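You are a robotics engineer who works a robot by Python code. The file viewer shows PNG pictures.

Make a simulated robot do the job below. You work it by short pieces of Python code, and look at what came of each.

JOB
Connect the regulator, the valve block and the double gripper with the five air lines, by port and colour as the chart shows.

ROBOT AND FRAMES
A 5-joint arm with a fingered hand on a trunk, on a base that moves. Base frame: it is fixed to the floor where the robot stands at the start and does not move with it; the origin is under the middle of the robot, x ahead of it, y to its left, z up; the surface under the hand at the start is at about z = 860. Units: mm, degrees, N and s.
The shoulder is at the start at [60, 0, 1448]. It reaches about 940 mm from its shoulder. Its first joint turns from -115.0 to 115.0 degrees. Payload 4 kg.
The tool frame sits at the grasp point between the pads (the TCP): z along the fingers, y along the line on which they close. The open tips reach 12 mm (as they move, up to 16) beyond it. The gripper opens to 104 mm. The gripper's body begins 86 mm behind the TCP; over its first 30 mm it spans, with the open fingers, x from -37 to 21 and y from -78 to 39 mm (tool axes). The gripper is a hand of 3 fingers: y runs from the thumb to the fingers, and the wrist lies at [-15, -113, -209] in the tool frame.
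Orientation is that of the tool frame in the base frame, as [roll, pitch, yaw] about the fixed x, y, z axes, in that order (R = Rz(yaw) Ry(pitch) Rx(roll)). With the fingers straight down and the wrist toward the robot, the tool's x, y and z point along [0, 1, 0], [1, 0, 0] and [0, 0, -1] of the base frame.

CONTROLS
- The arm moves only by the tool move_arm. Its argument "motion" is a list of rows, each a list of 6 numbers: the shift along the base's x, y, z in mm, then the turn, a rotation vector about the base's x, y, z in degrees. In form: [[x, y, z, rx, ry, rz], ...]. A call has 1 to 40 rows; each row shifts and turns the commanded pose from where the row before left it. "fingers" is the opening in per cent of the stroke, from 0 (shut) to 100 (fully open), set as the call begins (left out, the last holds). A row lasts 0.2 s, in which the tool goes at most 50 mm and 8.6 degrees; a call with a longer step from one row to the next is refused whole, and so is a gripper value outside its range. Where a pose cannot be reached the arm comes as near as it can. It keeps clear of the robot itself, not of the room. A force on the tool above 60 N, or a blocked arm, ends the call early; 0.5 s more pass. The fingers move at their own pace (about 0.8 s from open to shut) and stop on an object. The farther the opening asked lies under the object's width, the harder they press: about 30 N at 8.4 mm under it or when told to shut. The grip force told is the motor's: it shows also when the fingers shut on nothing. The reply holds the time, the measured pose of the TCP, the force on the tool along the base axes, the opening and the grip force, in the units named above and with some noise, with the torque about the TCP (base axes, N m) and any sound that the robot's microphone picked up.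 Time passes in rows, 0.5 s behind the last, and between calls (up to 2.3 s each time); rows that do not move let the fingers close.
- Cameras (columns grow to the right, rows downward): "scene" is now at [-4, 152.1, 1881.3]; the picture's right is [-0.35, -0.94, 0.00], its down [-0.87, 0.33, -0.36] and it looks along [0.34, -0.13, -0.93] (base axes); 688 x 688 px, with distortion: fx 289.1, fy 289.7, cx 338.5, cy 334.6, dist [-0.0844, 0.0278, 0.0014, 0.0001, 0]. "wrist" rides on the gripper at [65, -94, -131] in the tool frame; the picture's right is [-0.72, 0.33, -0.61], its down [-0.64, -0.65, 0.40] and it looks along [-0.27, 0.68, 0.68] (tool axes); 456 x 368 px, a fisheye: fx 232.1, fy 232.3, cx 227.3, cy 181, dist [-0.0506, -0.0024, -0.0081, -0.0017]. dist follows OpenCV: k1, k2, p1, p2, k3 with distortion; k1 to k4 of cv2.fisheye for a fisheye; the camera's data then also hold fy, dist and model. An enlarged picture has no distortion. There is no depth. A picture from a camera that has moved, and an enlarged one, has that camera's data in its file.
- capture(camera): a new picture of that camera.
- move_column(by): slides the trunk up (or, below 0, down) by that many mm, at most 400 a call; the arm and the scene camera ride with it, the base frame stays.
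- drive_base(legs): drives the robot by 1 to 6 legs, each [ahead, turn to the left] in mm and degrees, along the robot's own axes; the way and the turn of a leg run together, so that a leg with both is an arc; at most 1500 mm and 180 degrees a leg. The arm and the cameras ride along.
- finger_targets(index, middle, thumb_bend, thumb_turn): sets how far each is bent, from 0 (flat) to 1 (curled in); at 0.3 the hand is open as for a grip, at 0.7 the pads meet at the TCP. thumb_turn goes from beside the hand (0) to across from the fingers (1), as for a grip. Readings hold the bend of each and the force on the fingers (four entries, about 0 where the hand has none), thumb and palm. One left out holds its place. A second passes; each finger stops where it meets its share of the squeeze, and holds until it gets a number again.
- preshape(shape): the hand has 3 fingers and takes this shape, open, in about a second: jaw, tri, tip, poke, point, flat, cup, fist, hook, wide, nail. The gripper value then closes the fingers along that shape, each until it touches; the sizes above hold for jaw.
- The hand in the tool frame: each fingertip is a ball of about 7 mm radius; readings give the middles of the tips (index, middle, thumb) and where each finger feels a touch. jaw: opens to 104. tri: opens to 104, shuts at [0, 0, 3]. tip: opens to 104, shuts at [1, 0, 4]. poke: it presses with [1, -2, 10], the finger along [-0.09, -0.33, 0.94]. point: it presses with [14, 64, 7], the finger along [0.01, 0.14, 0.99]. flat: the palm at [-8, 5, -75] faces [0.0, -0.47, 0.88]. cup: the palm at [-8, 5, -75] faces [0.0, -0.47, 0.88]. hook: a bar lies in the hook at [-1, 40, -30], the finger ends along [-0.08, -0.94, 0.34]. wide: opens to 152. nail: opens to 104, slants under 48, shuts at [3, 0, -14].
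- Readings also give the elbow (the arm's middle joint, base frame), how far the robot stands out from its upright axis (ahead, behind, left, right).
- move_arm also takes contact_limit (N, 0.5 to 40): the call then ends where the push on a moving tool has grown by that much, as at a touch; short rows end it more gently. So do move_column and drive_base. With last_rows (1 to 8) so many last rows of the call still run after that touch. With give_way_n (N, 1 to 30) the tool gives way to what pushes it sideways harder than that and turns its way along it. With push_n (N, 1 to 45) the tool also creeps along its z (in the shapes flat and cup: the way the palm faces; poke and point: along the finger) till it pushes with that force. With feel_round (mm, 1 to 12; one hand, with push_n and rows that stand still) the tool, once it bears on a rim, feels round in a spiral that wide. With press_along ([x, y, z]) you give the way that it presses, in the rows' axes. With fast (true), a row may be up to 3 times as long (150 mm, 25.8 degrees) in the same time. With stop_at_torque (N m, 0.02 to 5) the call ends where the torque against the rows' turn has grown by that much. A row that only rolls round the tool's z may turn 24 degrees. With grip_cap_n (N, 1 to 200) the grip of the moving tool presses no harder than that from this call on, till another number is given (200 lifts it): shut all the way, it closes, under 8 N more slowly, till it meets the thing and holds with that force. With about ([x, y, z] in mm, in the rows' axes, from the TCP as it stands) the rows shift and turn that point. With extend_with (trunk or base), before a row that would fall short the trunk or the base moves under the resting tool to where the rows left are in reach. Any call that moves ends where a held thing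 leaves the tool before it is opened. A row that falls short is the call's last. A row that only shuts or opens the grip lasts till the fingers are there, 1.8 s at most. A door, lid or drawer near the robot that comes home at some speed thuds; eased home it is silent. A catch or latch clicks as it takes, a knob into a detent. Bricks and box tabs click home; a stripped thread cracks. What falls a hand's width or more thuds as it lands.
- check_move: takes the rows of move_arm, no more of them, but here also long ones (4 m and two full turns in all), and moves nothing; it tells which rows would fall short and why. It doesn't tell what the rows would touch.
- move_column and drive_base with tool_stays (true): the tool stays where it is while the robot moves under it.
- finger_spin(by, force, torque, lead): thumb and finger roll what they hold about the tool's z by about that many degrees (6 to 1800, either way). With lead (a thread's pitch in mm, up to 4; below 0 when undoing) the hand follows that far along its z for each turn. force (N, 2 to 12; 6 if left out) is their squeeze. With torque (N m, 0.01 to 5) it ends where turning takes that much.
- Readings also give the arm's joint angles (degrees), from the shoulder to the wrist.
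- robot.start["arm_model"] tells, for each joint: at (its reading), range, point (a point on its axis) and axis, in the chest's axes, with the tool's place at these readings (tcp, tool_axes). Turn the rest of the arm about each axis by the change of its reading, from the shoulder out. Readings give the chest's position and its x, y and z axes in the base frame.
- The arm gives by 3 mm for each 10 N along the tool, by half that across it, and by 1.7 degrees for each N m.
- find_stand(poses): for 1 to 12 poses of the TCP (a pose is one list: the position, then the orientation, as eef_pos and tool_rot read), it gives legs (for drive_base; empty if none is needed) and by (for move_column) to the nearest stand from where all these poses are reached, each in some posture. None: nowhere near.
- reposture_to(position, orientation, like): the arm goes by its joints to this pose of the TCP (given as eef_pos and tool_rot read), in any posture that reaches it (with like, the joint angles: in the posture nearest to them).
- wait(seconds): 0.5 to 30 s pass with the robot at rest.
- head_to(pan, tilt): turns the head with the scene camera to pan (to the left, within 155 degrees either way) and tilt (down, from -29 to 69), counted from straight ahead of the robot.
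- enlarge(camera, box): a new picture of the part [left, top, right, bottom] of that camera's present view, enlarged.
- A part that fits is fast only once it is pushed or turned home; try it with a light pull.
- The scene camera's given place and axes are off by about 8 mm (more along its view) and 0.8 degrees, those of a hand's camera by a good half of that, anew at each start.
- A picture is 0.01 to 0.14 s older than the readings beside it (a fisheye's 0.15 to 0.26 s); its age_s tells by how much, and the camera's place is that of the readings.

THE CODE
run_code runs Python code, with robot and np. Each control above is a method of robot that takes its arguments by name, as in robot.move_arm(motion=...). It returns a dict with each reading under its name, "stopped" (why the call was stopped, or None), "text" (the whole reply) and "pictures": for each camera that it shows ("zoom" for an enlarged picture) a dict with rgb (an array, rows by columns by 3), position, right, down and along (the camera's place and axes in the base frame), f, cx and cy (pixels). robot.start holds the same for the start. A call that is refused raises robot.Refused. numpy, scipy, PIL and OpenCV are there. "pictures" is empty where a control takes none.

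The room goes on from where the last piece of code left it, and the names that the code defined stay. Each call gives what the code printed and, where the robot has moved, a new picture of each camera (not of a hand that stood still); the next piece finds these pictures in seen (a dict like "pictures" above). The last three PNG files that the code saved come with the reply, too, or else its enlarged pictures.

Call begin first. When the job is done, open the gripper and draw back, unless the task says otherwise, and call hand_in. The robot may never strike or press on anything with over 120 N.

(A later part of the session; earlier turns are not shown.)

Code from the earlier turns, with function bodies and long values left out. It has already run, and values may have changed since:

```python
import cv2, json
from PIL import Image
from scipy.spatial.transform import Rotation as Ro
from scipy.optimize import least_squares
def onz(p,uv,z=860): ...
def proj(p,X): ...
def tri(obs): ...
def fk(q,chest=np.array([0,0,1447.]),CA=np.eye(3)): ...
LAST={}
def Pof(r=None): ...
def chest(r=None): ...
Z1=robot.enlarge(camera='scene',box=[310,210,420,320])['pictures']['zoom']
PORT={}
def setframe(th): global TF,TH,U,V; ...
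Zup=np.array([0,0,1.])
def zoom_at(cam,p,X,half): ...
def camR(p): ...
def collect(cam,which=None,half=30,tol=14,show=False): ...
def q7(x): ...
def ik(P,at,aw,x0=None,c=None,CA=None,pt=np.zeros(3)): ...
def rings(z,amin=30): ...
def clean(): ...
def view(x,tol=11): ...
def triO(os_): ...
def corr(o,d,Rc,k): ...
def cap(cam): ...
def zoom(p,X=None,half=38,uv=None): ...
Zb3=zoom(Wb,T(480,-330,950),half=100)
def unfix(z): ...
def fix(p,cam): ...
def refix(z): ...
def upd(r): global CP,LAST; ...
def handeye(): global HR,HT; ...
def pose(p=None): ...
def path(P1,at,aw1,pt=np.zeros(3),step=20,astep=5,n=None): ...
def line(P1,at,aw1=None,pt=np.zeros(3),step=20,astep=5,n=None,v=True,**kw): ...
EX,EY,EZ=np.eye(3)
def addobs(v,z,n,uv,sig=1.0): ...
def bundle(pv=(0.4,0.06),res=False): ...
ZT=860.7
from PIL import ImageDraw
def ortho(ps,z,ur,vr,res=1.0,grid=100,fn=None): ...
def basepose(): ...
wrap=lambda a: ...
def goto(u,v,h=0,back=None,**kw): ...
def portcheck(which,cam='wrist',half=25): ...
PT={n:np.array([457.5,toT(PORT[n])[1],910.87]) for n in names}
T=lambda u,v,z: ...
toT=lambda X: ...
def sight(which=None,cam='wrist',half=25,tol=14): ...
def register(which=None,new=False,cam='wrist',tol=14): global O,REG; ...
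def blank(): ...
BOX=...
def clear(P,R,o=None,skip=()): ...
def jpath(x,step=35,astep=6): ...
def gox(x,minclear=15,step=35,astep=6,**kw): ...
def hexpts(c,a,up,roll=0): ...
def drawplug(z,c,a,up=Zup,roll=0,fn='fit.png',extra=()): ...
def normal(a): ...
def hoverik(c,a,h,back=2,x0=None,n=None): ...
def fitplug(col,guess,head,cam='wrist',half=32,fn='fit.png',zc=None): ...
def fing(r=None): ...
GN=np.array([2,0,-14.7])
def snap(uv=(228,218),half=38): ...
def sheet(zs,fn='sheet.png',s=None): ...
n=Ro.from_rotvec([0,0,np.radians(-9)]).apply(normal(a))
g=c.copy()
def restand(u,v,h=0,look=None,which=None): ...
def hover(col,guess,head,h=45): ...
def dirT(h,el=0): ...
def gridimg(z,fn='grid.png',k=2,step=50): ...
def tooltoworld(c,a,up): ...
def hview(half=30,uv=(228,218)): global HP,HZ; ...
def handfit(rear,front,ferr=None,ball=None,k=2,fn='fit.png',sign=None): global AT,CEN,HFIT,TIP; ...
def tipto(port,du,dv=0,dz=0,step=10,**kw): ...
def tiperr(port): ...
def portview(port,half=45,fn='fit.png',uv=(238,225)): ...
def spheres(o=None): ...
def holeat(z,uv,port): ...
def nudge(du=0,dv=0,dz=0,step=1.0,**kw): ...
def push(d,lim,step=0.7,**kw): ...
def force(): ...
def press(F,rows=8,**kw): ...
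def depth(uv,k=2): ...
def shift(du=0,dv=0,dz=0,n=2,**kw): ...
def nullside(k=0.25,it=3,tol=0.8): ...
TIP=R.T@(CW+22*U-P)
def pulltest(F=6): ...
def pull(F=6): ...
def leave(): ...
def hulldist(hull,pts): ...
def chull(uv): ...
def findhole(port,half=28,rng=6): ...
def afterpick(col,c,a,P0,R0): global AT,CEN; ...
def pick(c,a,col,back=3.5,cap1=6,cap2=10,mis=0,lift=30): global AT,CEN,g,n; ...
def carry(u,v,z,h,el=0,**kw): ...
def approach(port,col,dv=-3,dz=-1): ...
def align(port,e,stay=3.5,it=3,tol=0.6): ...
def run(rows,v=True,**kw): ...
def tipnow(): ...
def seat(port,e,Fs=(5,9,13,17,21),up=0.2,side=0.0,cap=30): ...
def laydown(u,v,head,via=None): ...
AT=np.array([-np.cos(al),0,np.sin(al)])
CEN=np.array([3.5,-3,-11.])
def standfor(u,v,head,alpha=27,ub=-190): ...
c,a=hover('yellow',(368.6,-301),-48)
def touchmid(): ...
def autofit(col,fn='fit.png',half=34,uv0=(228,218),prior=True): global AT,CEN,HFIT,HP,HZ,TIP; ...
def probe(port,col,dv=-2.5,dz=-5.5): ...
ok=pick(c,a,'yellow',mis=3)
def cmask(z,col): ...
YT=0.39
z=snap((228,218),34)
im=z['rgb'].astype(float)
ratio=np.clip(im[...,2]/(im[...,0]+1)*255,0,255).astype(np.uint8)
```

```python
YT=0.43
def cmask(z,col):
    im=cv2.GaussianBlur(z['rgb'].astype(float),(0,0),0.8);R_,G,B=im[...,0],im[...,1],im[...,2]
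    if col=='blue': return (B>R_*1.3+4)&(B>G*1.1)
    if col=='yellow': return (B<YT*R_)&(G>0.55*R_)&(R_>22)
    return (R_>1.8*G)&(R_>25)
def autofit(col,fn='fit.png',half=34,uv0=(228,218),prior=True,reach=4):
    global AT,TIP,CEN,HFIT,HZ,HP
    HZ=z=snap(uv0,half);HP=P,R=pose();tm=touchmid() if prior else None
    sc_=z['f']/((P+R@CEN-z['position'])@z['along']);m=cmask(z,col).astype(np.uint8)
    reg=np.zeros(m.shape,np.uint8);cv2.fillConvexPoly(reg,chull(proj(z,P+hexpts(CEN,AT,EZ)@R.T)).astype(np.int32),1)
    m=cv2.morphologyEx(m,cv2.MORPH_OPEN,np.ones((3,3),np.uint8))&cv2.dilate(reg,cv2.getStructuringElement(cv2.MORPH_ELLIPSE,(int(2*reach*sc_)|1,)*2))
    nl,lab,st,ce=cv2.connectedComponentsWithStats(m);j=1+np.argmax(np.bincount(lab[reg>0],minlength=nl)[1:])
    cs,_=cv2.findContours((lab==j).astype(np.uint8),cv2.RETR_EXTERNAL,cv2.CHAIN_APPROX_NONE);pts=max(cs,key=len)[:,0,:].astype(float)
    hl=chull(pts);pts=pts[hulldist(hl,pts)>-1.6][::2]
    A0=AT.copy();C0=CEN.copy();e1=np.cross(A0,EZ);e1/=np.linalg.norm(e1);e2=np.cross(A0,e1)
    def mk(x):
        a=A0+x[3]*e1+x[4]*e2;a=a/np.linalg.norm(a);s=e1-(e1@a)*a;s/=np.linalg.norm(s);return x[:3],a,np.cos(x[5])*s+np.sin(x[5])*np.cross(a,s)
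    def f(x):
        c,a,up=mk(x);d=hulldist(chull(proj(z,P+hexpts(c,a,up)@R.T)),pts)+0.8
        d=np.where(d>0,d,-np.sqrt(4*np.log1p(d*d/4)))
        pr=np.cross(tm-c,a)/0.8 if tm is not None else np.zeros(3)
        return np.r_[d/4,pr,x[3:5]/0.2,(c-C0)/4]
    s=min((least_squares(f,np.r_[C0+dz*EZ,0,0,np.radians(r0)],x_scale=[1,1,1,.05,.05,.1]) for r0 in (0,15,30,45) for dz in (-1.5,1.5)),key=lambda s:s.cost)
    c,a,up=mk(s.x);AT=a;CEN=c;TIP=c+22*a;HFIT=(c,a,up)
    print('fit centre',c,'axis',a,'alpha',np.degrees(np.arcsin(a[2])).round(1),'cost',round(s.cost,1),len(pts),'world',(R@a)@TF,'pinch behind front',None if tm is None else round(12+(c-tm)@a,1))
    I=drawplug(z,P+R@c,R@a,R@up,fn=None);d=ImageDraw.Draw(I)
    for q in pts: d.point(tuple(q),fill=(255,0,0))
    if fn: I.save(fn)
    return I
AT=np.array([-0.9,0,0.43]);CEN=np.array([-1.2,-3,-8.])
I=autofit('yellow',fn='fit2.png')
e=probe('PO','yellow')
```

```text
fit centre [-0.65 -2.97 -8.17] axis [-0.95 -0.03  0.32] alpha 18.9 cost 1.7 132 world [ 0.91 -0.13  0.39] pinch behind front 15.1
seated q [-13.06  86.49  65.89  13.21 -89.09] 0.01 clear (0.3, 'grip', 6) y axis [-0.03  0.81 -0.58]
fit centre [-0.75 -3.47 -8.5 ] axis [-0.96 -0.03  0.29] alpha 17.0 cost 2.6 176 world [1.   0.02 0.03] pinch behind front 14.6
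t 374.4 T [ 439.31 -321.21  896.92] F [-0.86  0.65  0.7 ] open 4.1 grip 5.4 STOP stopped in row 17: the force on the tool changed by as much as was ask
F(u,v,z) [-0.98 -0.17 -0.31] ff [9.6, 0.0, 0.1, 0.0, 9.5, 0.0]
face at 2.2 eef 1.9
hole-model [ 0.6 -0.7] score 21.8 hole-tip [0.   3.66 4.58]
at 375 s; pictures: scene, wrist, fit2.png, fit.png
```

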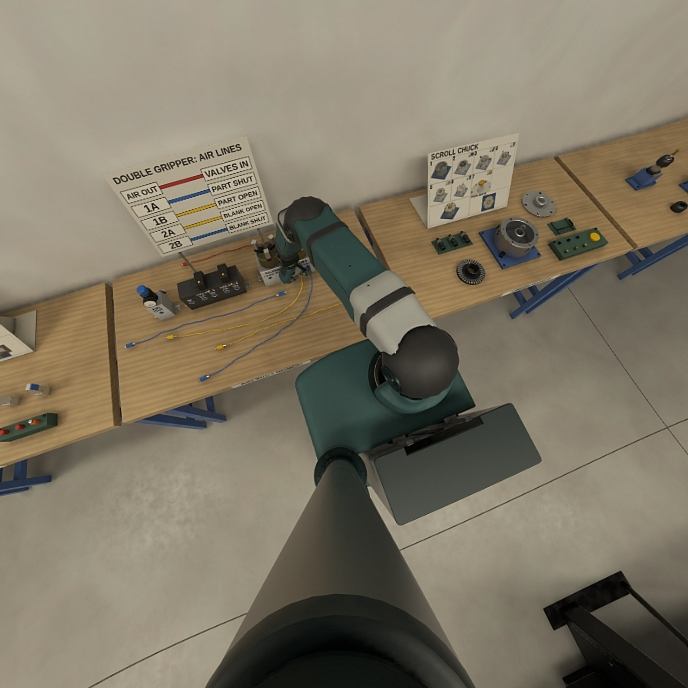

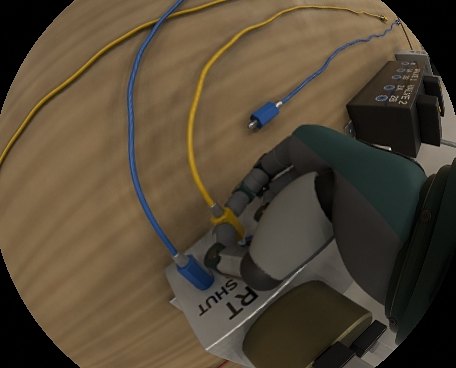

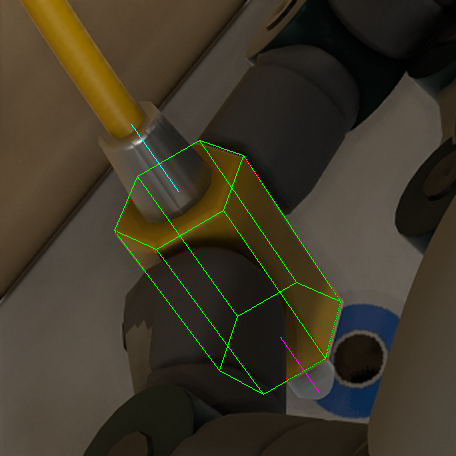

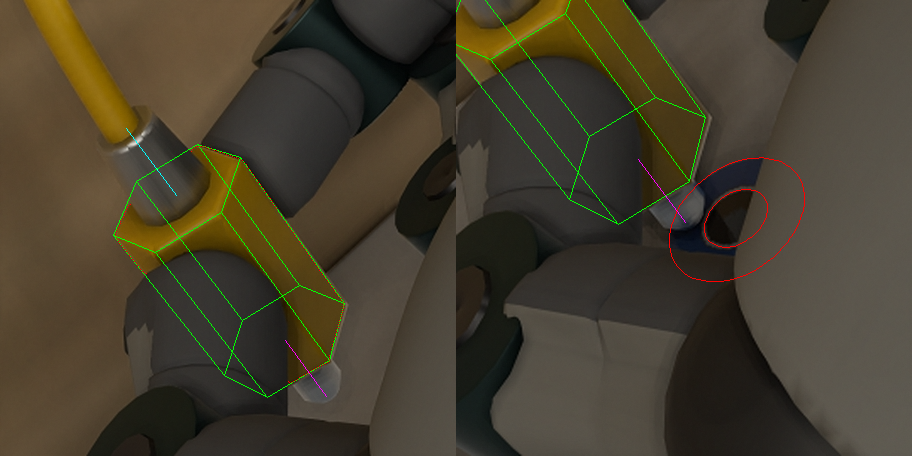

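```python
def enter(port,e):
    global REF
    shift(-3,0,0,n=2,v=False)
    shift(0,e[1],e[2],n=2,v=False);upd(robot.wait(seconds=.5))
    e,I,b=findhole(port,rng=3);ims=[I]
    if np.hypot(e[1],e[2])>1.0:
        shift(0,e[1]*.8,e[2]*.8,n=1,v=False);upd(robot.wait(seconds=.5));e,I,b=findhole(port,rng=3);ims=[I]
    REF=tipnow()+e
    P,R=pose();rows,xs=path(P+R@TIP+(e[0]+9)*U+e[1]*V*.6+e[2]*Zup*.6,AT,None,TIP,step=0.7)
    r=run(rows,contact_limit=2.5,v=False);force();print('in',tipnow()-REF);P,R=pose()
    ims.append(zoom(cap('wrist'),P+R@TIP,half=28));sheet(ims,'fit.png')
enter('PO',e)
```

```text
hole-model [1.2 0.7] score 19.5 hole-tip [ 2.63 -0.25  0.4 ]
t 378.9 T [ 441.27 -317.39  901.28] F [-1.42 -0.64  0.2 ] open 3.7 grip 6.0 STOP stopped in row 7: the force on the tool changed by as much as was aske
F(u,v,z) [-1.13  0.01 -0.23] ff [8.8, 0.0, 0.1, 0.1, 9.1, 0.0]
in [ 0.65 -0.23 -1.7 ]
at 380 s; pictures: scene, wrist, fit.png
```

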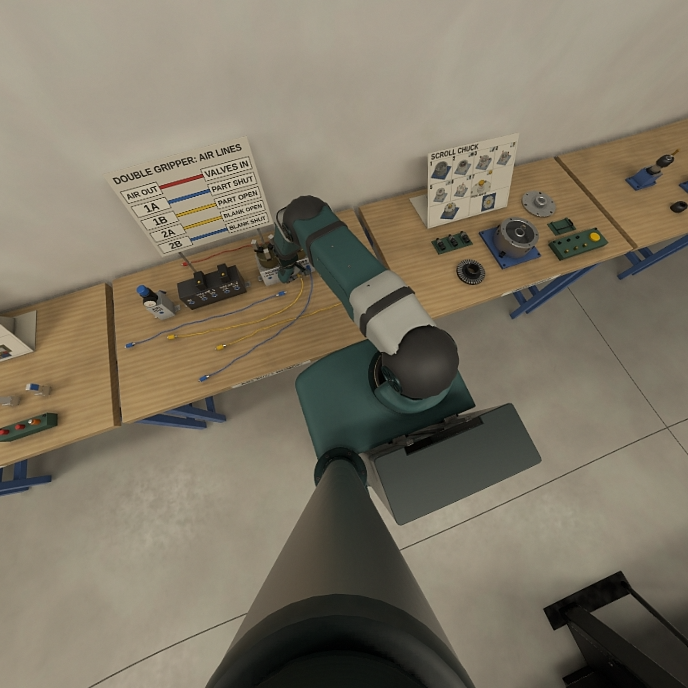

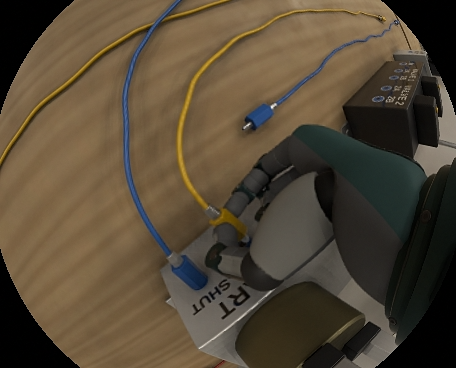

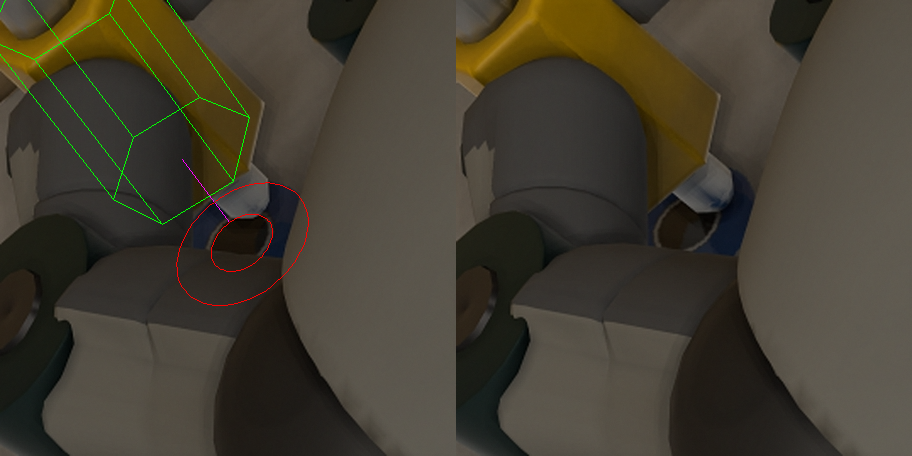

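```python
r=shift(-7,0,0,n=3,v=False);upd(robot.wait(seconds=.5))
I=autofit('yellow',fn=None)
x,e_=ik(PORT['PO']+6*U,AT,U,pt=TIP);print(x,e_,clear(*fk(q7(x),*chest()),o=10))
tipto('PO',-4,0.8,0.5,step=3,v=False,contact_limit=2);upd(robot.wait(seconds=.5))
I=autofit('yellow',fn=None);e,I2,b=findhole('PO',rng=4);sheet([I,I2],'fit.png')
```

```text
fit centre [-0.96 -3.1  -8.23] axis [-0.99  0.05  0.11] alpha 6.5 cost 3.7 173 world [0.98 0.17 0.1 ] pinch behind front 14.5
[-12.82  90.4   54.9   27.46 -78.28] 0.008945382616956987 (-11.4, 'jaws', 15)
fit centre [-0.71 -3.48 -8.66] axis [-0.99  0.07  0.12] alpha 6.6 cost 2.1 165 world [ 1.    0.01 -0.01] pinch behind front 14.5
hole-model [ 1.5 -2.2] score 17.6 hole-tip [ 5.97  0.45 -1.81]
at 383 s; pictures: scene, wrist, fit.png
```

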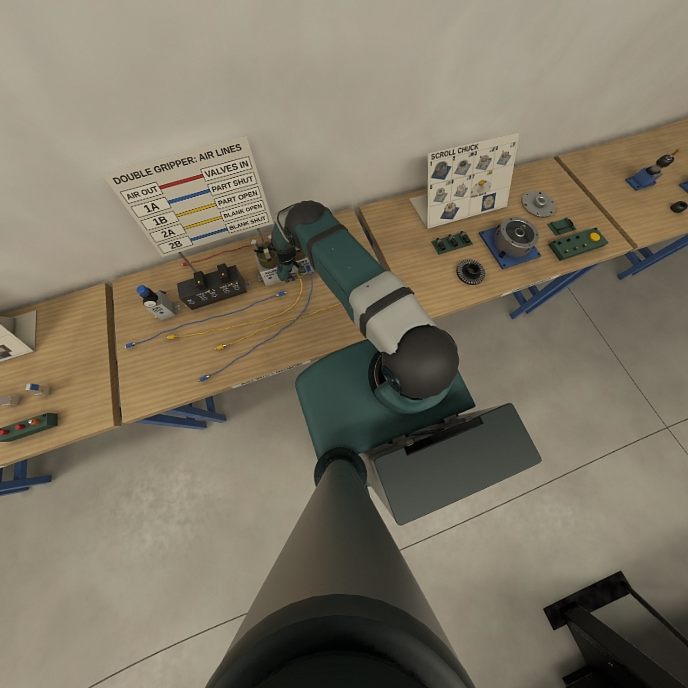

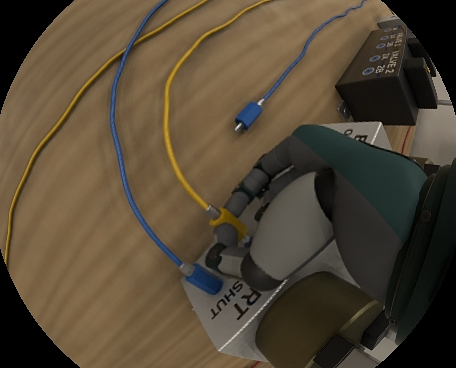

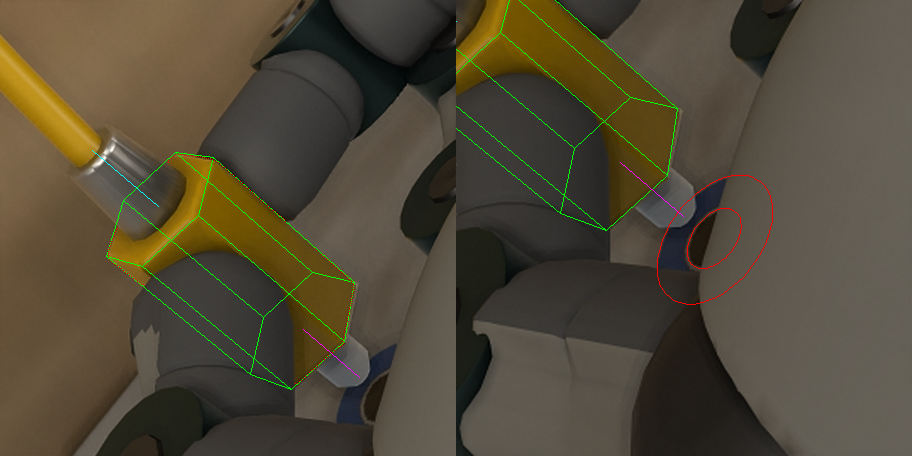

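```python
force()
S=cap('scene');P,R=pose();z=zoom(S,P+[20,0,120],half=28);I=Image.fromarray(z['rgb']);I.save('fit.png')
W=cap('wrist');z2=zoom(W,uv=(330,300),half=68);Image.fromarray(z2['rgb']).save('fit2.png')
for i,s in enumerate(spheres(10)): 
    if i>=11: print(i,toT(P+R@s[:3]),s[3])
# jaw tops from the early scene view (first registration), at z=1068
Z1f=fix(Z1,'scene');TF0=np.array([[np.cos(np.radians(15.6)),np.sin(np.radians(15.6)),0],[-np.sin(np.radians(15.6)),np.cos(np.radians(15.6)),0],[0,0,1]]).T
for nme,uv in dict(Bfront=(292,322),Bleft=(188,283),Bback=(279,228),Pfront=(447,226),Pleft=(345,189),Pback=(433,135)).items(): print(nme,onz(Z1f,uv,1062)@TF0)
X,e_=tri([(Z1f,(447,226)),(refix(Zb3),(416,197))]);print(X@TF0,e_)
X,e_=tri([(Z1f,(345,189)),(refix(Zb3),(375,120))]);print(X@TF0,e_)
```

```text
F(u,v,z) [ 0.   -0.07  0.14] ff [8.7, 0.0, 0.0, 0.0, 9.1, 0.0]
11 [ 425.84 -307.1   992.13] 22.0
12 [ 427.79 -274.51  995.08] 29.0
13 [ 429.38 -250.03  977.8 ] 29.0
14 [ 426.21 -298.98 1012.35] 29.0
15 [ 428.05 -285.5  1052.45] 35.0
16 [ 423.37 -286.35 1090.76] 38.0
17 [ 417.76 -287.81 1136.8 ] 42.0
18 [ 348.09 -319.12 1053.06] 25.0
Bfront [ 465.22 -226.03 1062.  ]
Bleft [ 519.02 -194.54 1062.  ]
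Bback [ 519.26 -257.3  1062.  ]
Pfront [ 465.66 -334.57 1062.  ]
Pleft [ 518.95 -303.49 1062.  ]
Pback [ 519.64 -367.29 1062.  ]
[ 467.79 -337.16 1057.87] [0.12, 0.12]
[ 520.45 -305.21 1059.4 ] [0.25, 0.25]
at 384 s; pictures: scene, wrist, fit.png, fit2.png
```

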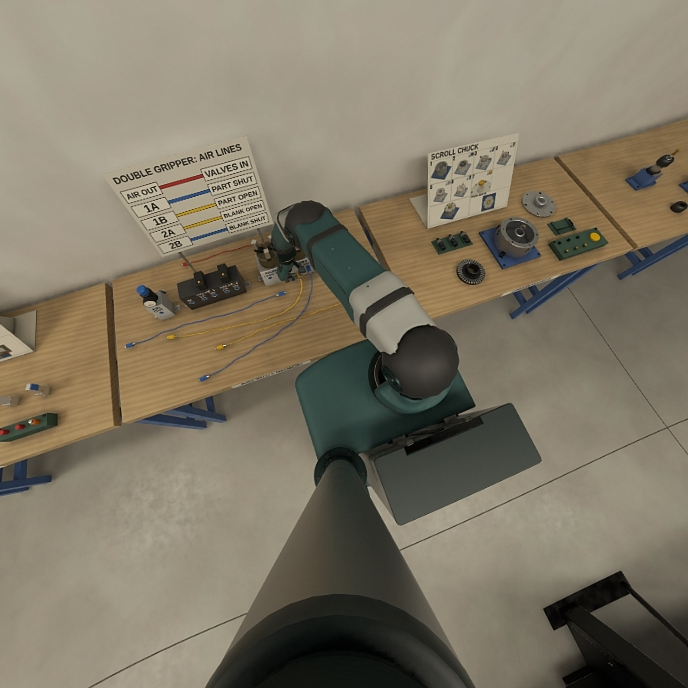

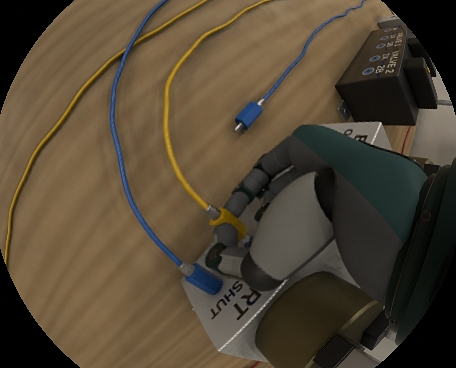

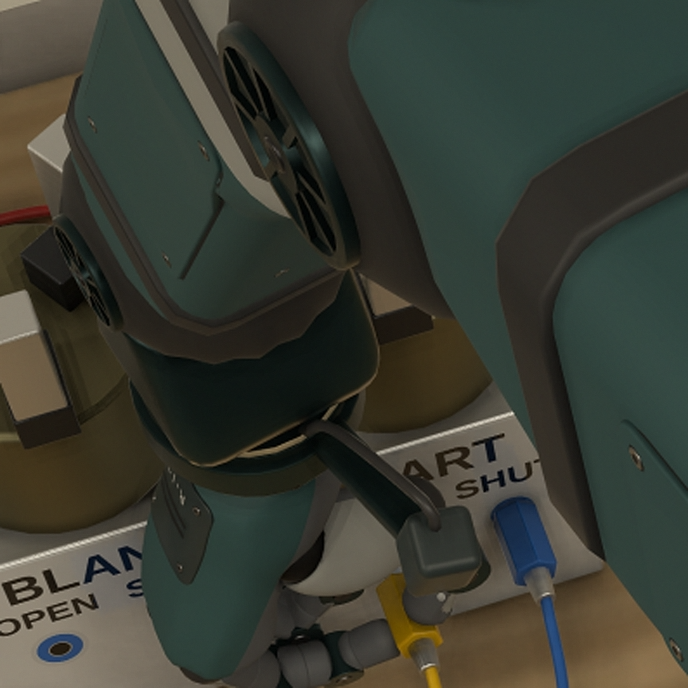

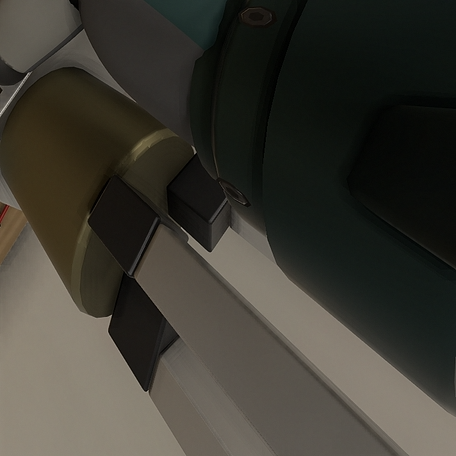

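```python
del BOX['jaws']
BOX.update(jP=(457,476,-346,-327,0,1062),jB=(457,476,-236,-217,0,1062),jback=(505,540,-378,-184,0,1062),cylP=(464,540,-368,-306,0,1012),cylB=(464,540,-258,-197,0,1012))
def tryin(port,col,dv,dz,d=12,lim=2.0):
    if abs(dv)+abs(dz)>0: shift(0,dv,dz,n=2,v=False)
    r=push(d,lim,step=0.7,v=False);force()
    I=autofit(col,fn=None,reach=2.5);P,R=pose();du=(P+R@TIP-PORT[port])@U;print('tip depth',round(du,1),'eef',round((Pof()+R@TIP-PORT[port])@U,1))
    keep=PORT[port].copy();PORT[port]=keep+du*U;e,I2,b=findhole(port,rng=7);PORT[port]=keep
    sheet([zoom(cap('wrist'),P+R@TIP,half=20),I2],'fit.png');return e
e=tryin('PO','yellow',0.5,-1.0)
```

```text
t 387.8 T [ 440.21 -316.87  900.69] F [-0.65 -1.58  0.6 ] open 2.4 grip 6.5 STOP stopped in row 14: the force on the tool changed by as much as was ask
F(u,v,z) [-0.99 -0.99 -0.29] ff [8.8, 0.0, 0.0, 0.1, 9.4, 0.0]
fit centre [-0.61 -2.94 -8.11] axis [-1.   -0.03  0.08] alpha 4.3 cost 2.6 154 world [ 1.   -0.04  0.07] pinch behind front 14.4
tip depth 1.5 eef 0.7
hole-model [ 0.6 -2.2] score 27.2 hole-tip [ 0.    0.43 -2.3 ]
at 389 s; pictures: scene, wrist, fit.png
```

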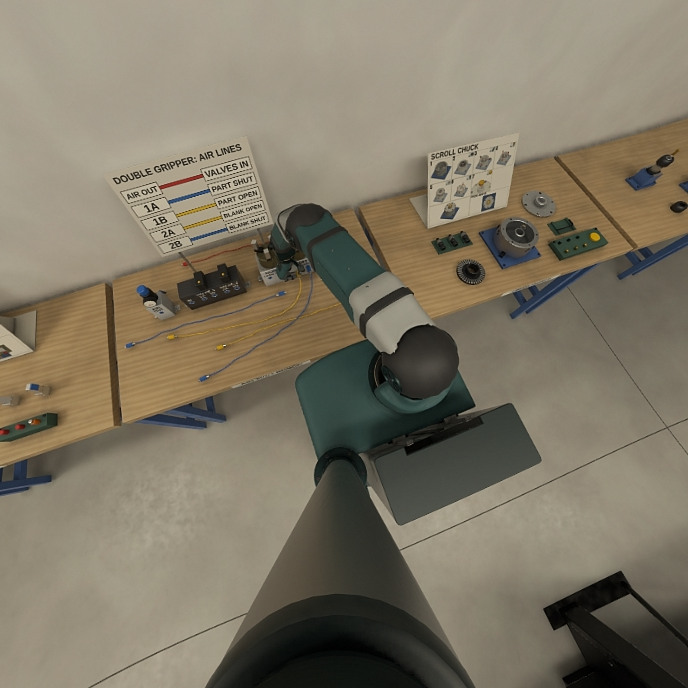

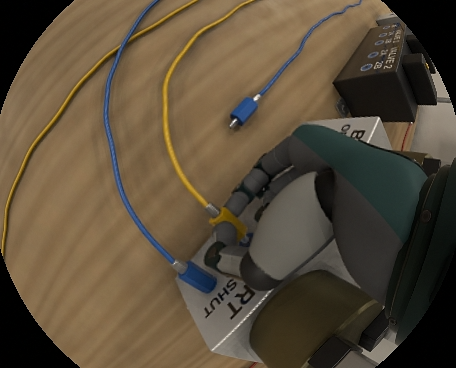

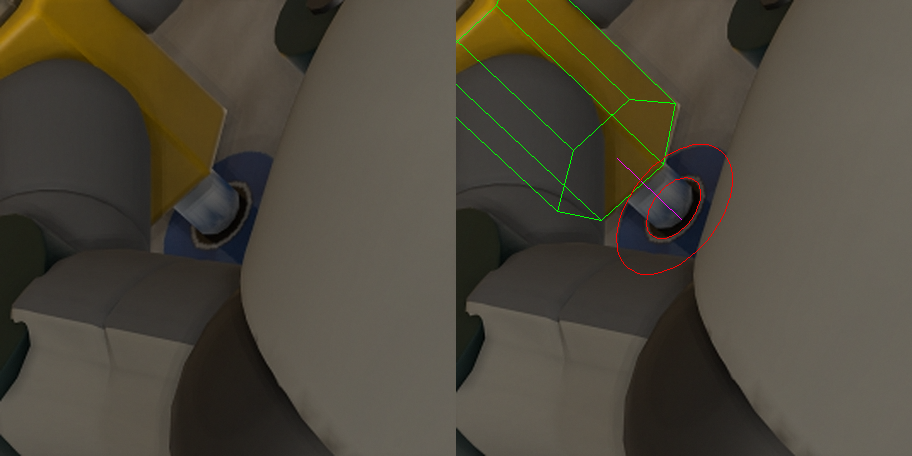

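```python
def state(port,col,show='fit.png',reach=2.5):
    """refit the plug; depth of the stem from where the hole's ring is seen"""
    I=autofit(col,fn=None,reach=reach);P,R=pose();a=R@AT;t=P+R@TIP
    keep=PORT[port].copy();PORT[port]=keep+((t-keep)@U-4)*U;e,I2,b=findhole(port,rng=8);X=PORT[port]+b[1]*V+b[2]*Zup;PORT[port]=keep
    o=cap('wrist')['position'];d=(X-o)/np.linalg.norm(X-o);s=np.linalg.lstsq(np.array([d,-a]).T,t-o,rcond=None)[0]
    print('DEPTH',round(-s[1],1),'miss',(o+s[0]*d-t-s[1]*a)@TF,'axis',a@TF)
    if show: sheet([I,I2],show)
    return -s[1],a@TF
r=shift(0,-0.8,1.5,n=2,v=False)
r=run([[0]*6]*7,push_n=5,press_along=(U+.2*Zup).tolist(),grip_cap_n=14,v=False);print(np.array(r['mean force'])@TF,r['finger forces'])
d,ax=state('PO','yellow')
```

```text
[-3.61  0.15 -1.42] [18.4, 0.2, 0.1, 0.1, 16.7, 0.0]
fit centre [-0.12 -2.86 -7.91] axis [-1.    0.03  0.09] alpha 5.2 cost 1.7 160 world [ 1.   -0.01  0.03] pinch behind front 13.3
hole-model [0.9 2.2] score 41.0 hole-tip [-4.    0.34  1.55]
DEPTH 2.9 miss [0.   0.38 0.02] axis [ 1.   -0.01  0.03]
at 391 s; pictures: scene, wrist, fit.png
```

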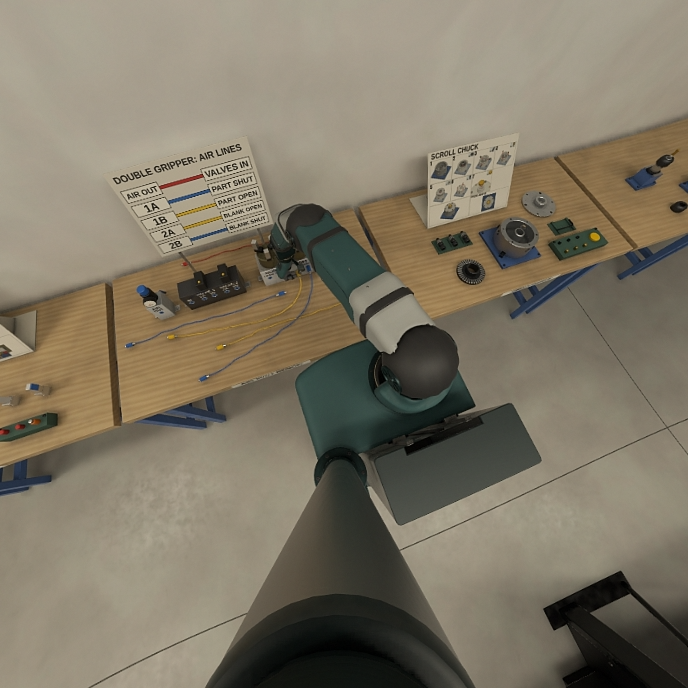

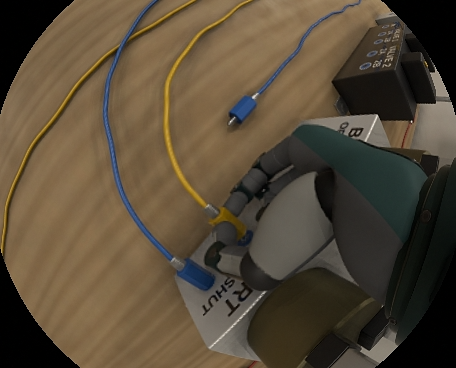

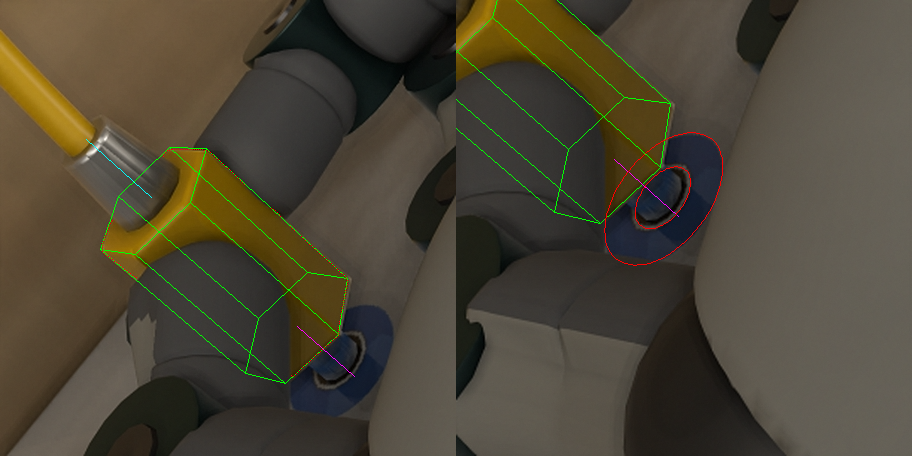

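```python
def lean(alpha,port,col,n=4):
    global AT,TIP,CEN
    P,R=pose();tm=touchmid();pv=CEN+((tm-CEN)@AT)*AT;a=R@AT;cw=P+R@CEN
    sg=np.sign(AT[0]);al=np.radians(alpha);A2=np.array([sg*np.cos(al),0,np.sin(al)])
    X=P+R@pv;tipw=P+R@TIP;L=np.linalg.norm(tipw-X);X2=tipw-L*U
    r=line(X2,A2,U,pt=pv,n=n,v=False,grip_cap_n=10)
    P,R=pose();AT=R.T@U;CEN=pv+((CEN-pv)@(R.T@a))*AT if False else pv+(L-22)*AT;TIP=CEN+22*AT
    force();return state(port,col,reach=3.5)
d,ax=lean(16,'PO','yellow')
```

```text
F(u,v,z) [-3.56  0.16 -3.35] ff [17.0, 0.1, 0.0, 0.0, 14.2, 0.0]
fit centre [-0.47 -2.11 -7.09] axis [-0.96 -0.03  0.27] alpha 15.8 cost 3.3 165 world [ 1.   -0.02  0.02] pinch behind front 12.3
hole-model [2.  0.7] score 28.6 hole-tip [-4.    0.3   1.07]
DEPTH 3.1 miss [0.01 0.37 0.06] axis [ 1.   -0.02  0.02]
at 393 s; pictures: scene, wrist, fit.png
```

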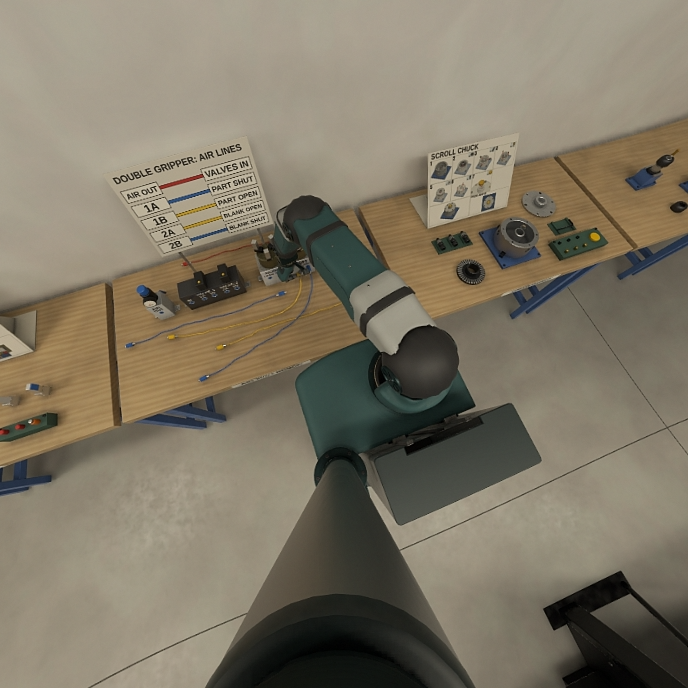

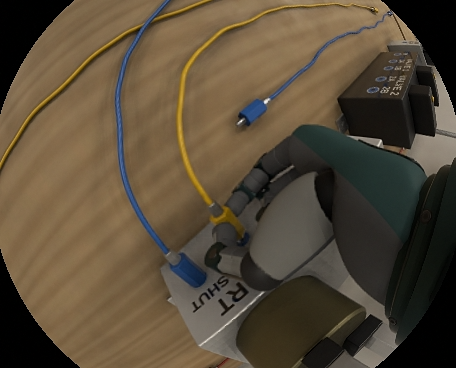

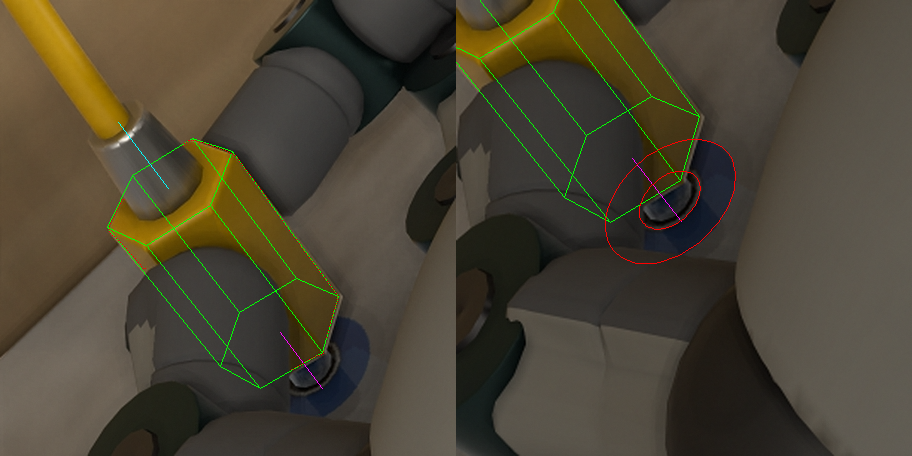

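```python
def drivein(port,col,Fs=(8,12,15,18,21),up=0.15,cap=30,stopdepth=99):
    d_=U+up*Zup;d_/=np.linalg.norm(d_)
    for F in Fs:
        r=run([[0]*6]*6,push_n=F,press_along=d_.tolist(),grip_cap_n=min(cap,2.2*F+6),v=False)
        f=np.array(r['mean force'])@TF;print('== F',F,'f',f,'ff',r['finger forces'][:5])
        if 'snap' in r['text']: print('SNAP');sheet([snap((232,222),34)],'fit.png');return True
        d,ax=state(port,col)
        if r['finger forces'][1]>5 or r['stopped'] or d>stopdepth: return False
        if np.hypot(ax[1],ax[2])>0.17 or d<1.2: print('off axis');return False
        r=shift(0,np.clip(12*ax[1]+.12*f[1],-1,1),np.clip(12*ax[2]+.12*f[2],-1,1),n=1,v=False)
        if 'snap' in r['text']: print('SNAP');return True
    return False
r=shift(0,0,-0.6,n=1,v=False)
done=drivein('PO','yellow')
```

```text
== F 8 f [-5.5   0.3  -3.21] ff [25.8, 0.1, 0.0, 0.0, 22.0]
fit centre [ 0.64 -2.4  -7.45] axis [-0.97 -0.02  0.23] alpha 13.2 cost 4.1 167 world [1.   0.01 0.05] pinch behind front 12.3
hole-model [1.6 1.1] score 31.2 hole-tip [-4.    0.53  0.11]
DEPTH 3.8 miss [-0.01  0.59  0.07] axis [1.   0.01 0.05]
== F 12 f [-9.71  0.54 -5.22] ff [34.1, 0.0, 0.0, 0.0, 28.7]
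fit centre [ 0.78 -2.96 -8.03] axis [-0.97 -0.02  0.24] alpha 14.1 cost 3.7 156 world [1.   0.   0.03] pinch behind front 11.3
hole-model [ 1.2 -0.7] score 28.2 hole-tip [-4.    0.76 -1.28]
DEPTH 5.0 miss [-0.    0.6   0.08] axis [1.   0.   0.03]
== F 15 f [-12.53   0.75  -5.57] ff [34.8, 1.3, 0.0, 0.1, 28.8]
fit centre [ 1.38 -3.18 -8.56] axis [-0.98 -0.03  0.22] alpha 12.5 cost 4.2 148 world [1.   0.01 0.06] pinch behind front 11.8
hole-model [ 1.6 -3.3] score 26.7 hole-tip [-4.    0.76 -2.28]
DEPTH 5.7 miss [-0.01  0.56  0.07] axis [1.   0.01 0.06]
t 400.5 T [ 451.53 -317.    902.29] F [-18.14   1.21  -7.2 ] open 2.0 grip 30.0  heard: snap
== F 18 f [-15.49   0.92  -7.12] ff [36.2, 5.8, 0.1, 0.0, 29.6]
SNAP
at 401 s; pictures: scene, wrist, fit.png
```

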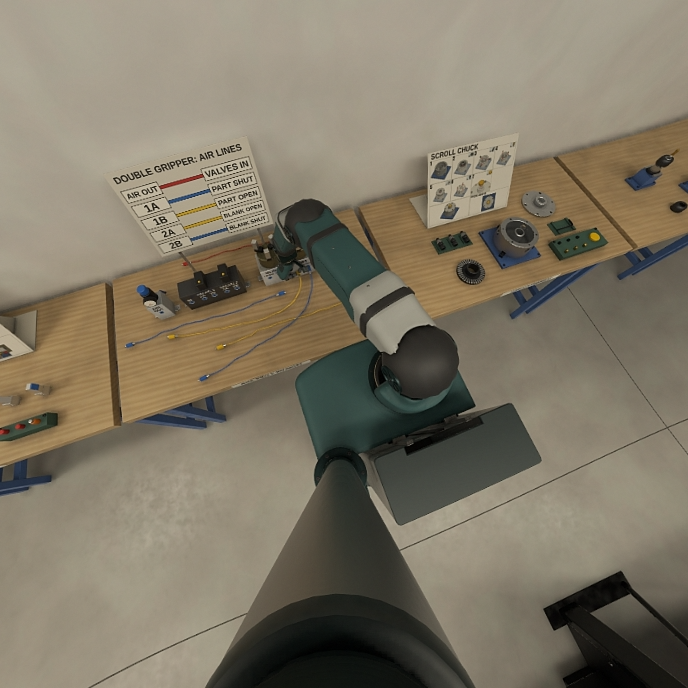

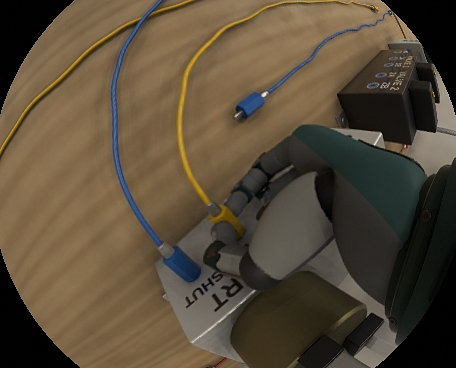

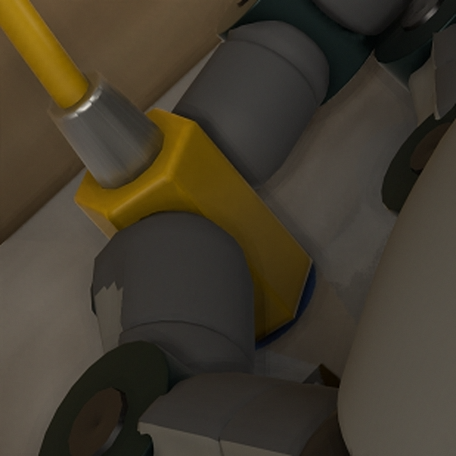

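```python
def finish(port,col,F=8):
    state(port,col,show=None)
    run([[0]*6]*10,push_n=1,press_along=(U+.25*Zup).tolist(),v=False);nullside(k=0.3,it=3,tol=1.2)
    r=run([[0]*6]*10,push_n=F,press_along=(-U).tolist(),v=False);print('pull',np.array(r['contact_force'])@TF,r['finger forces'][:5])
    state(port,col,show=None)
    run([[0]*6]*9,push_n=1,press_along=(-U).tolist(),v=False)
    run([[0]*6]*4,fingers=26,v=False);shift(-2,0,0,n=1,v=False);upd(robot.wait(seconds=.5))
    return state(port,col,reach=4)
finish('PO','yellow')
```

```text
fit centre [ 0.66 -2.58 -7.79] axis [-0.97 -0.02  0.22] alpha 12.9 cost 3.7 169 world [1.   0.02 0.05] pinch behind front 12.1
hole-model [ 2.2 -6.2] score 10.2 hole-tip [-4.    1.16 -6.8 ]
DEPTH 9.1 miss [-0.01  0.47  0.06] axis [1.   0.02 0.05]
F(u,v,z) [-2.51 -1.18 -4.66] ff [33.3, 3.1, 0.0, 0.0, 31.0, 0.0]
F(u,v,z) [-3.13 -1.92  0.19] ff [32.9, 3.5, 0.1, 0.0, 32.4, 0.0]
F(u,v,z) [-2.56 -0.23  0.22] ff [32.9, 3.0, 0.0, 0.0, 31.7, 0.1]
pull [ 7.69  0.04 -2.2 ] [32.5, 0.9, 0.1, 0.0, 30.5]
fit centre [-0.59 -2.77 -7.81] axis [-0.98 -0.01  0.22] alpha 12.8 cost 3.4 168 world [1.   0.02 0.05] pinch behind front 13.2
hole-model [ 1.1 -6.8] score 13.0 hole-tip [-4.    1.29 -6.2 ]
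DEPTH 8.8 miss [-0.02  0.65  0.08] axis [1.   0.02 0.05]
fit centre [-1.96 -3.34 -7.22] axis [-0.98 -0.    0.22] alpha 12.6 cost 2.2 176 world [1.   0.04 0.05] pinch behind front None
hole-model [ 1.3 -5. ] score 13.9 hole-tip [-4.    0.74 -5.88]
DEPTH 8.6 miss [-0.01  0.28  0.03] axis [1.   0.04 0.05]
at 413 s; pictures: scene, wrist, fit.png
```

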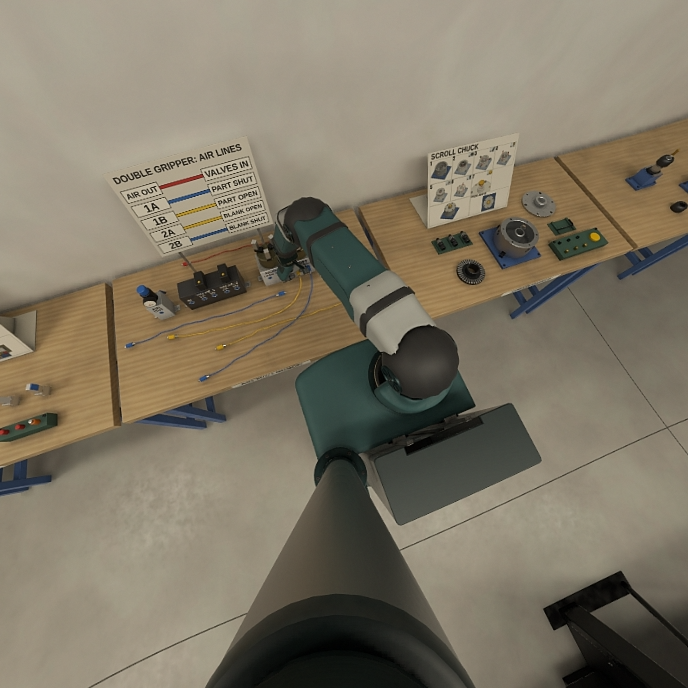

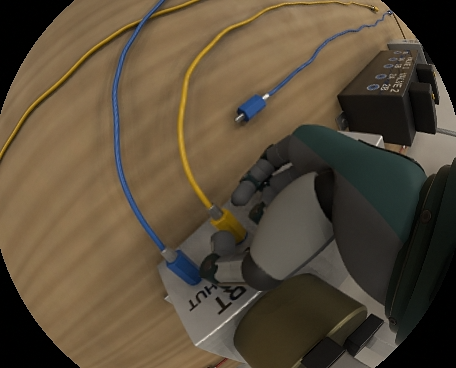

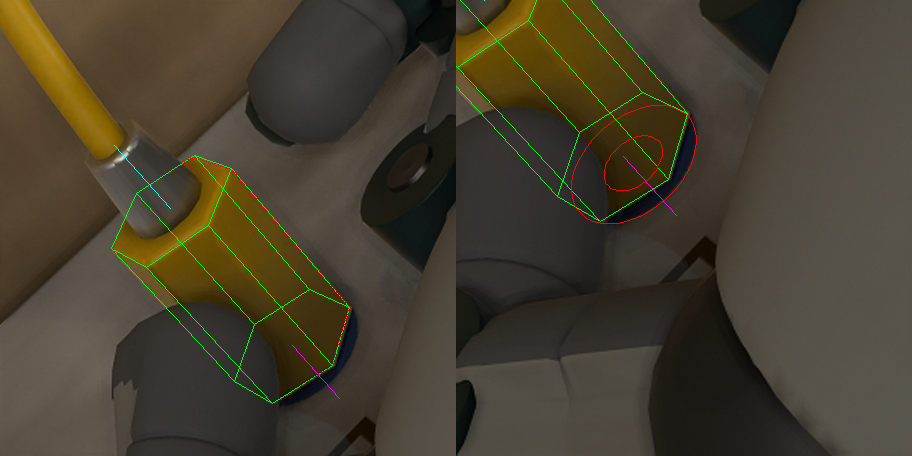

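```python
PORT['PO']=T(*PT['PO'])
leave()
print(standfor(403,-228,-89,28,-170))
restand(-170,95,look=[24,66,118,-40,0])
c,a=hover('blue',(403,-228),-89,h=50)
```

```text
t 416.5 T [ 388.69 -293.4  1002.51] F [-0.35 -0.52 -0.5 ] open 26.5 grip 0.1 
(-170, np.float64(65.79019449268054))
[[0, 87.73463068492896], [513.3087317003211, 0], [0, -88.018893086851]]
t 431.0 P [212.6, 105.5, 1007.5] rot [-175.9, 0.0, 95.0] F [0.5, 0.2, -0.4] open 26.5 grip 0.1 q [10.0, 61.9, 135.0, -49.8, 0.1]  
base [-169.9   93.4   -0.5]
before [('IN', [0.3, 1.4]), ('1A', [0.4, 1.5]), ('1B', [0.5, 1.5]), ('2A', [0.7, 1.6]), ('2B', [0.8, 1.7])]
shift [1.33 0.88 0.09] res [0.36 0.21 0.03 0.21 0.39]
Traceback (most recent call last):
  File "code86", line 6, in <module>
    c,a=hover('blue',(403,-228),-89,h=50)
        ~~~~~^^^^^^^^^^^^^^^^^^^^^^^^^^^^
  File "code43", line 9, in hover
    gox(x,fingers=27,v=False);upd(robot.wait(seconds=.5))
    ~~~^^^^^^^^^^^^^^^^^^^^^^
  File "code26", line 22, in gox
    if cl[0]<minclear: raise Exception(f'clearance {cl}')
                       ^^^^^^^^^^^^^^^^^^^^^^^^^^^^^^^^^^
Exception: clearance (7.9, 'grip', 5)
at 433 s; pictures: scene, wrist, 1111_zoom.png, 1112_zoom.png, 1113_zoom.png
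```

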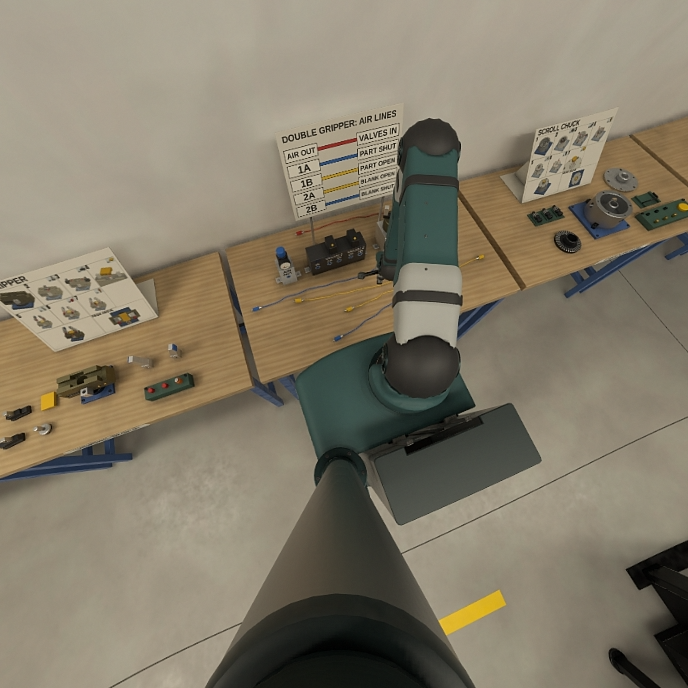

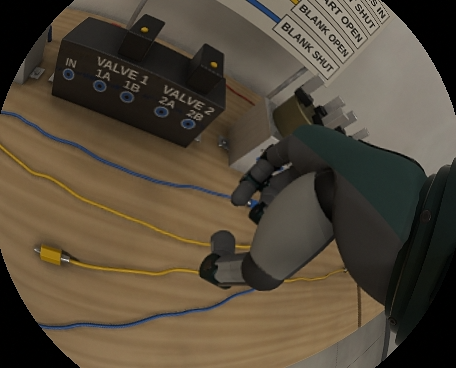

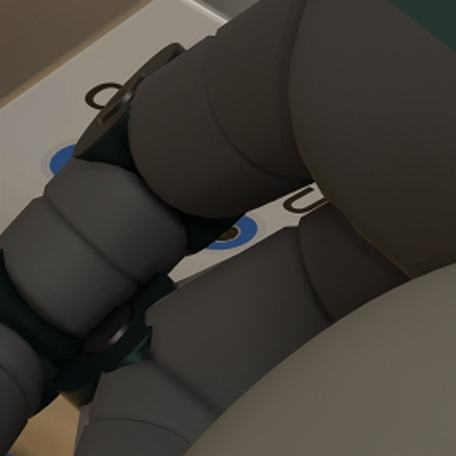

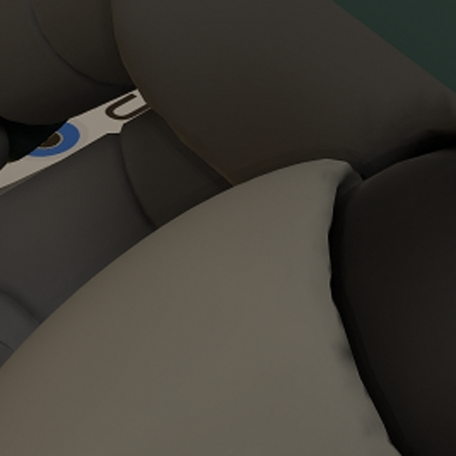

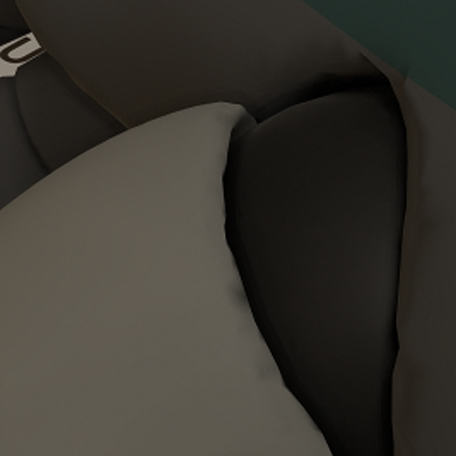

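```python
def hover(col,guess,head,h=45,off=0):
    a=dirT(head);c=T(guess[0],guess[1],ZT+7)
    x,e=ik(c+[0,0,h]-off*normal(a),EY,normal(a),pt=GN);assert e<.5,(x,e)
    gox(x,fingers=27,v=False);upd(robot.wait(seconds=.5))
    c,a=fitplug(col,guess,head)
    x,e=ik(c,EY,normal(a),pt=GN);P,R=fk(q7(x),*chest());print('alpha',np.degrees(np.arcsin((R.T@a)[2])).round(1),'clear',clear(P,R,28,skip=('table',)))
    return c,a
def pick(c,a,col,back=3.5,cap1=6,mis=0,lift=30,tilt=1.5,op=26,n_=None):
    global g,n,CEN,AT
    n=Ro.from_rotvec([0,0,np.radians(mis)]).apply(normal(a) if n_ is None else n_);n=n*np.cos(np.radians(tilt))+Zup*np.sin(np.radians(tilt));g=c-back*a
    r=line(g+[0,0,16],EY,n,pt=GN,step=8,v=False,fingers=op,contact_limit=3)
    if r['stopped']: fing();sheet([snap()],'fit2.png');return False
    r=line(g+[0,0,4],EY,n,pt=GN,step=4,v=False,contact_limit=4)
    run([[0]*6]*7,push_n=3,press_along=[0,0,-1],v=False);fing()
    P,R=pose();print('err',(P+R@GN-g)@TF,'axis',R.T@a);zs=[snap()]
    run([[0]*6]*10,fingers=0,push_n=3,press_along=[0,0,-1],grip_cap_n=cap1,v=False);fing()
    P,R=pose();AT=R.T@a;AT[1]=0;AT/=np.linalg.norm(AT);CEN=np.array([3.3,-3,-12])+back*AT
    r=line(P+[0,0,lift],EY,step=6,v=False);fing()
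    if r['stopped']: sheet(zs+[snap()],'fit2.png',400);return False
    upd(robot.wait(seconds=.5));zs.append(autofit(col,fn=None));sheet(zs,'fit2.png',456);return True
c,a=hover('blue',(403,-228),-89,h=50,off=20)
ok=pick(c,a,'blue',tilt=3,op=25)
```

```text
blue u,v,head [ 402.24 -228.13  -90.79] rms 0.52
alpha 26.8 clear (7.6, 'grip', 5)
t 438.4 T [ 401.07 -233.24  868.32] F [-5.08  0.39 -0.1 ] open 24.7 grip 0.1 STOP stopped in row 3: the force on the tool changed by as much as was aske
   ff [11.4, 0.1, 0.1, 0.0, 0.1, 0.0] tips [[1.3, 20.0, -13.8], [-10.0, -4.1, -48.1], [1.4, -20.3, -15.5]] touch [[3.0, 58.0, -39.1], None, None] bend [0.71, 0.93, 0.5, 1.0]
err [-2.31  1.75  9.29] axis [-0.88  0.01  0.47]
   ff [5.2, 0.1, 0.0, 0.0, 5.0, 0.0] tips [[4.7, 8.7, -13.2], [-9.4, -1.9, -58.7], [1.5, -14.1, -14.4]] touch [[6.7, 5.1, -7.3], None, [7.6, -8.3, -8.4]] bend [0.75, 1.0, 0.5, 1.0]
t 444.4 T [ 400.9  -233.39  876.12] F [-0.22 -0.77 -0.4 ] open 0.0 grip 6.1 STOP stopped in row 4: the held thing left the tool; the commanded pose is 
   ff [0.0, 0.0, 0.0, 0.0, 0.0, 0.0] tips [[4.6, 5.2, -13.1], [-9.2, -4.0, -47.3], [1.8, -7.6, -12.9]] touch None bend [0.76, 0.93, 0.51, 1.0]
at 444 s; pictures: scene, wrist, fit.png, fit2.png
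```

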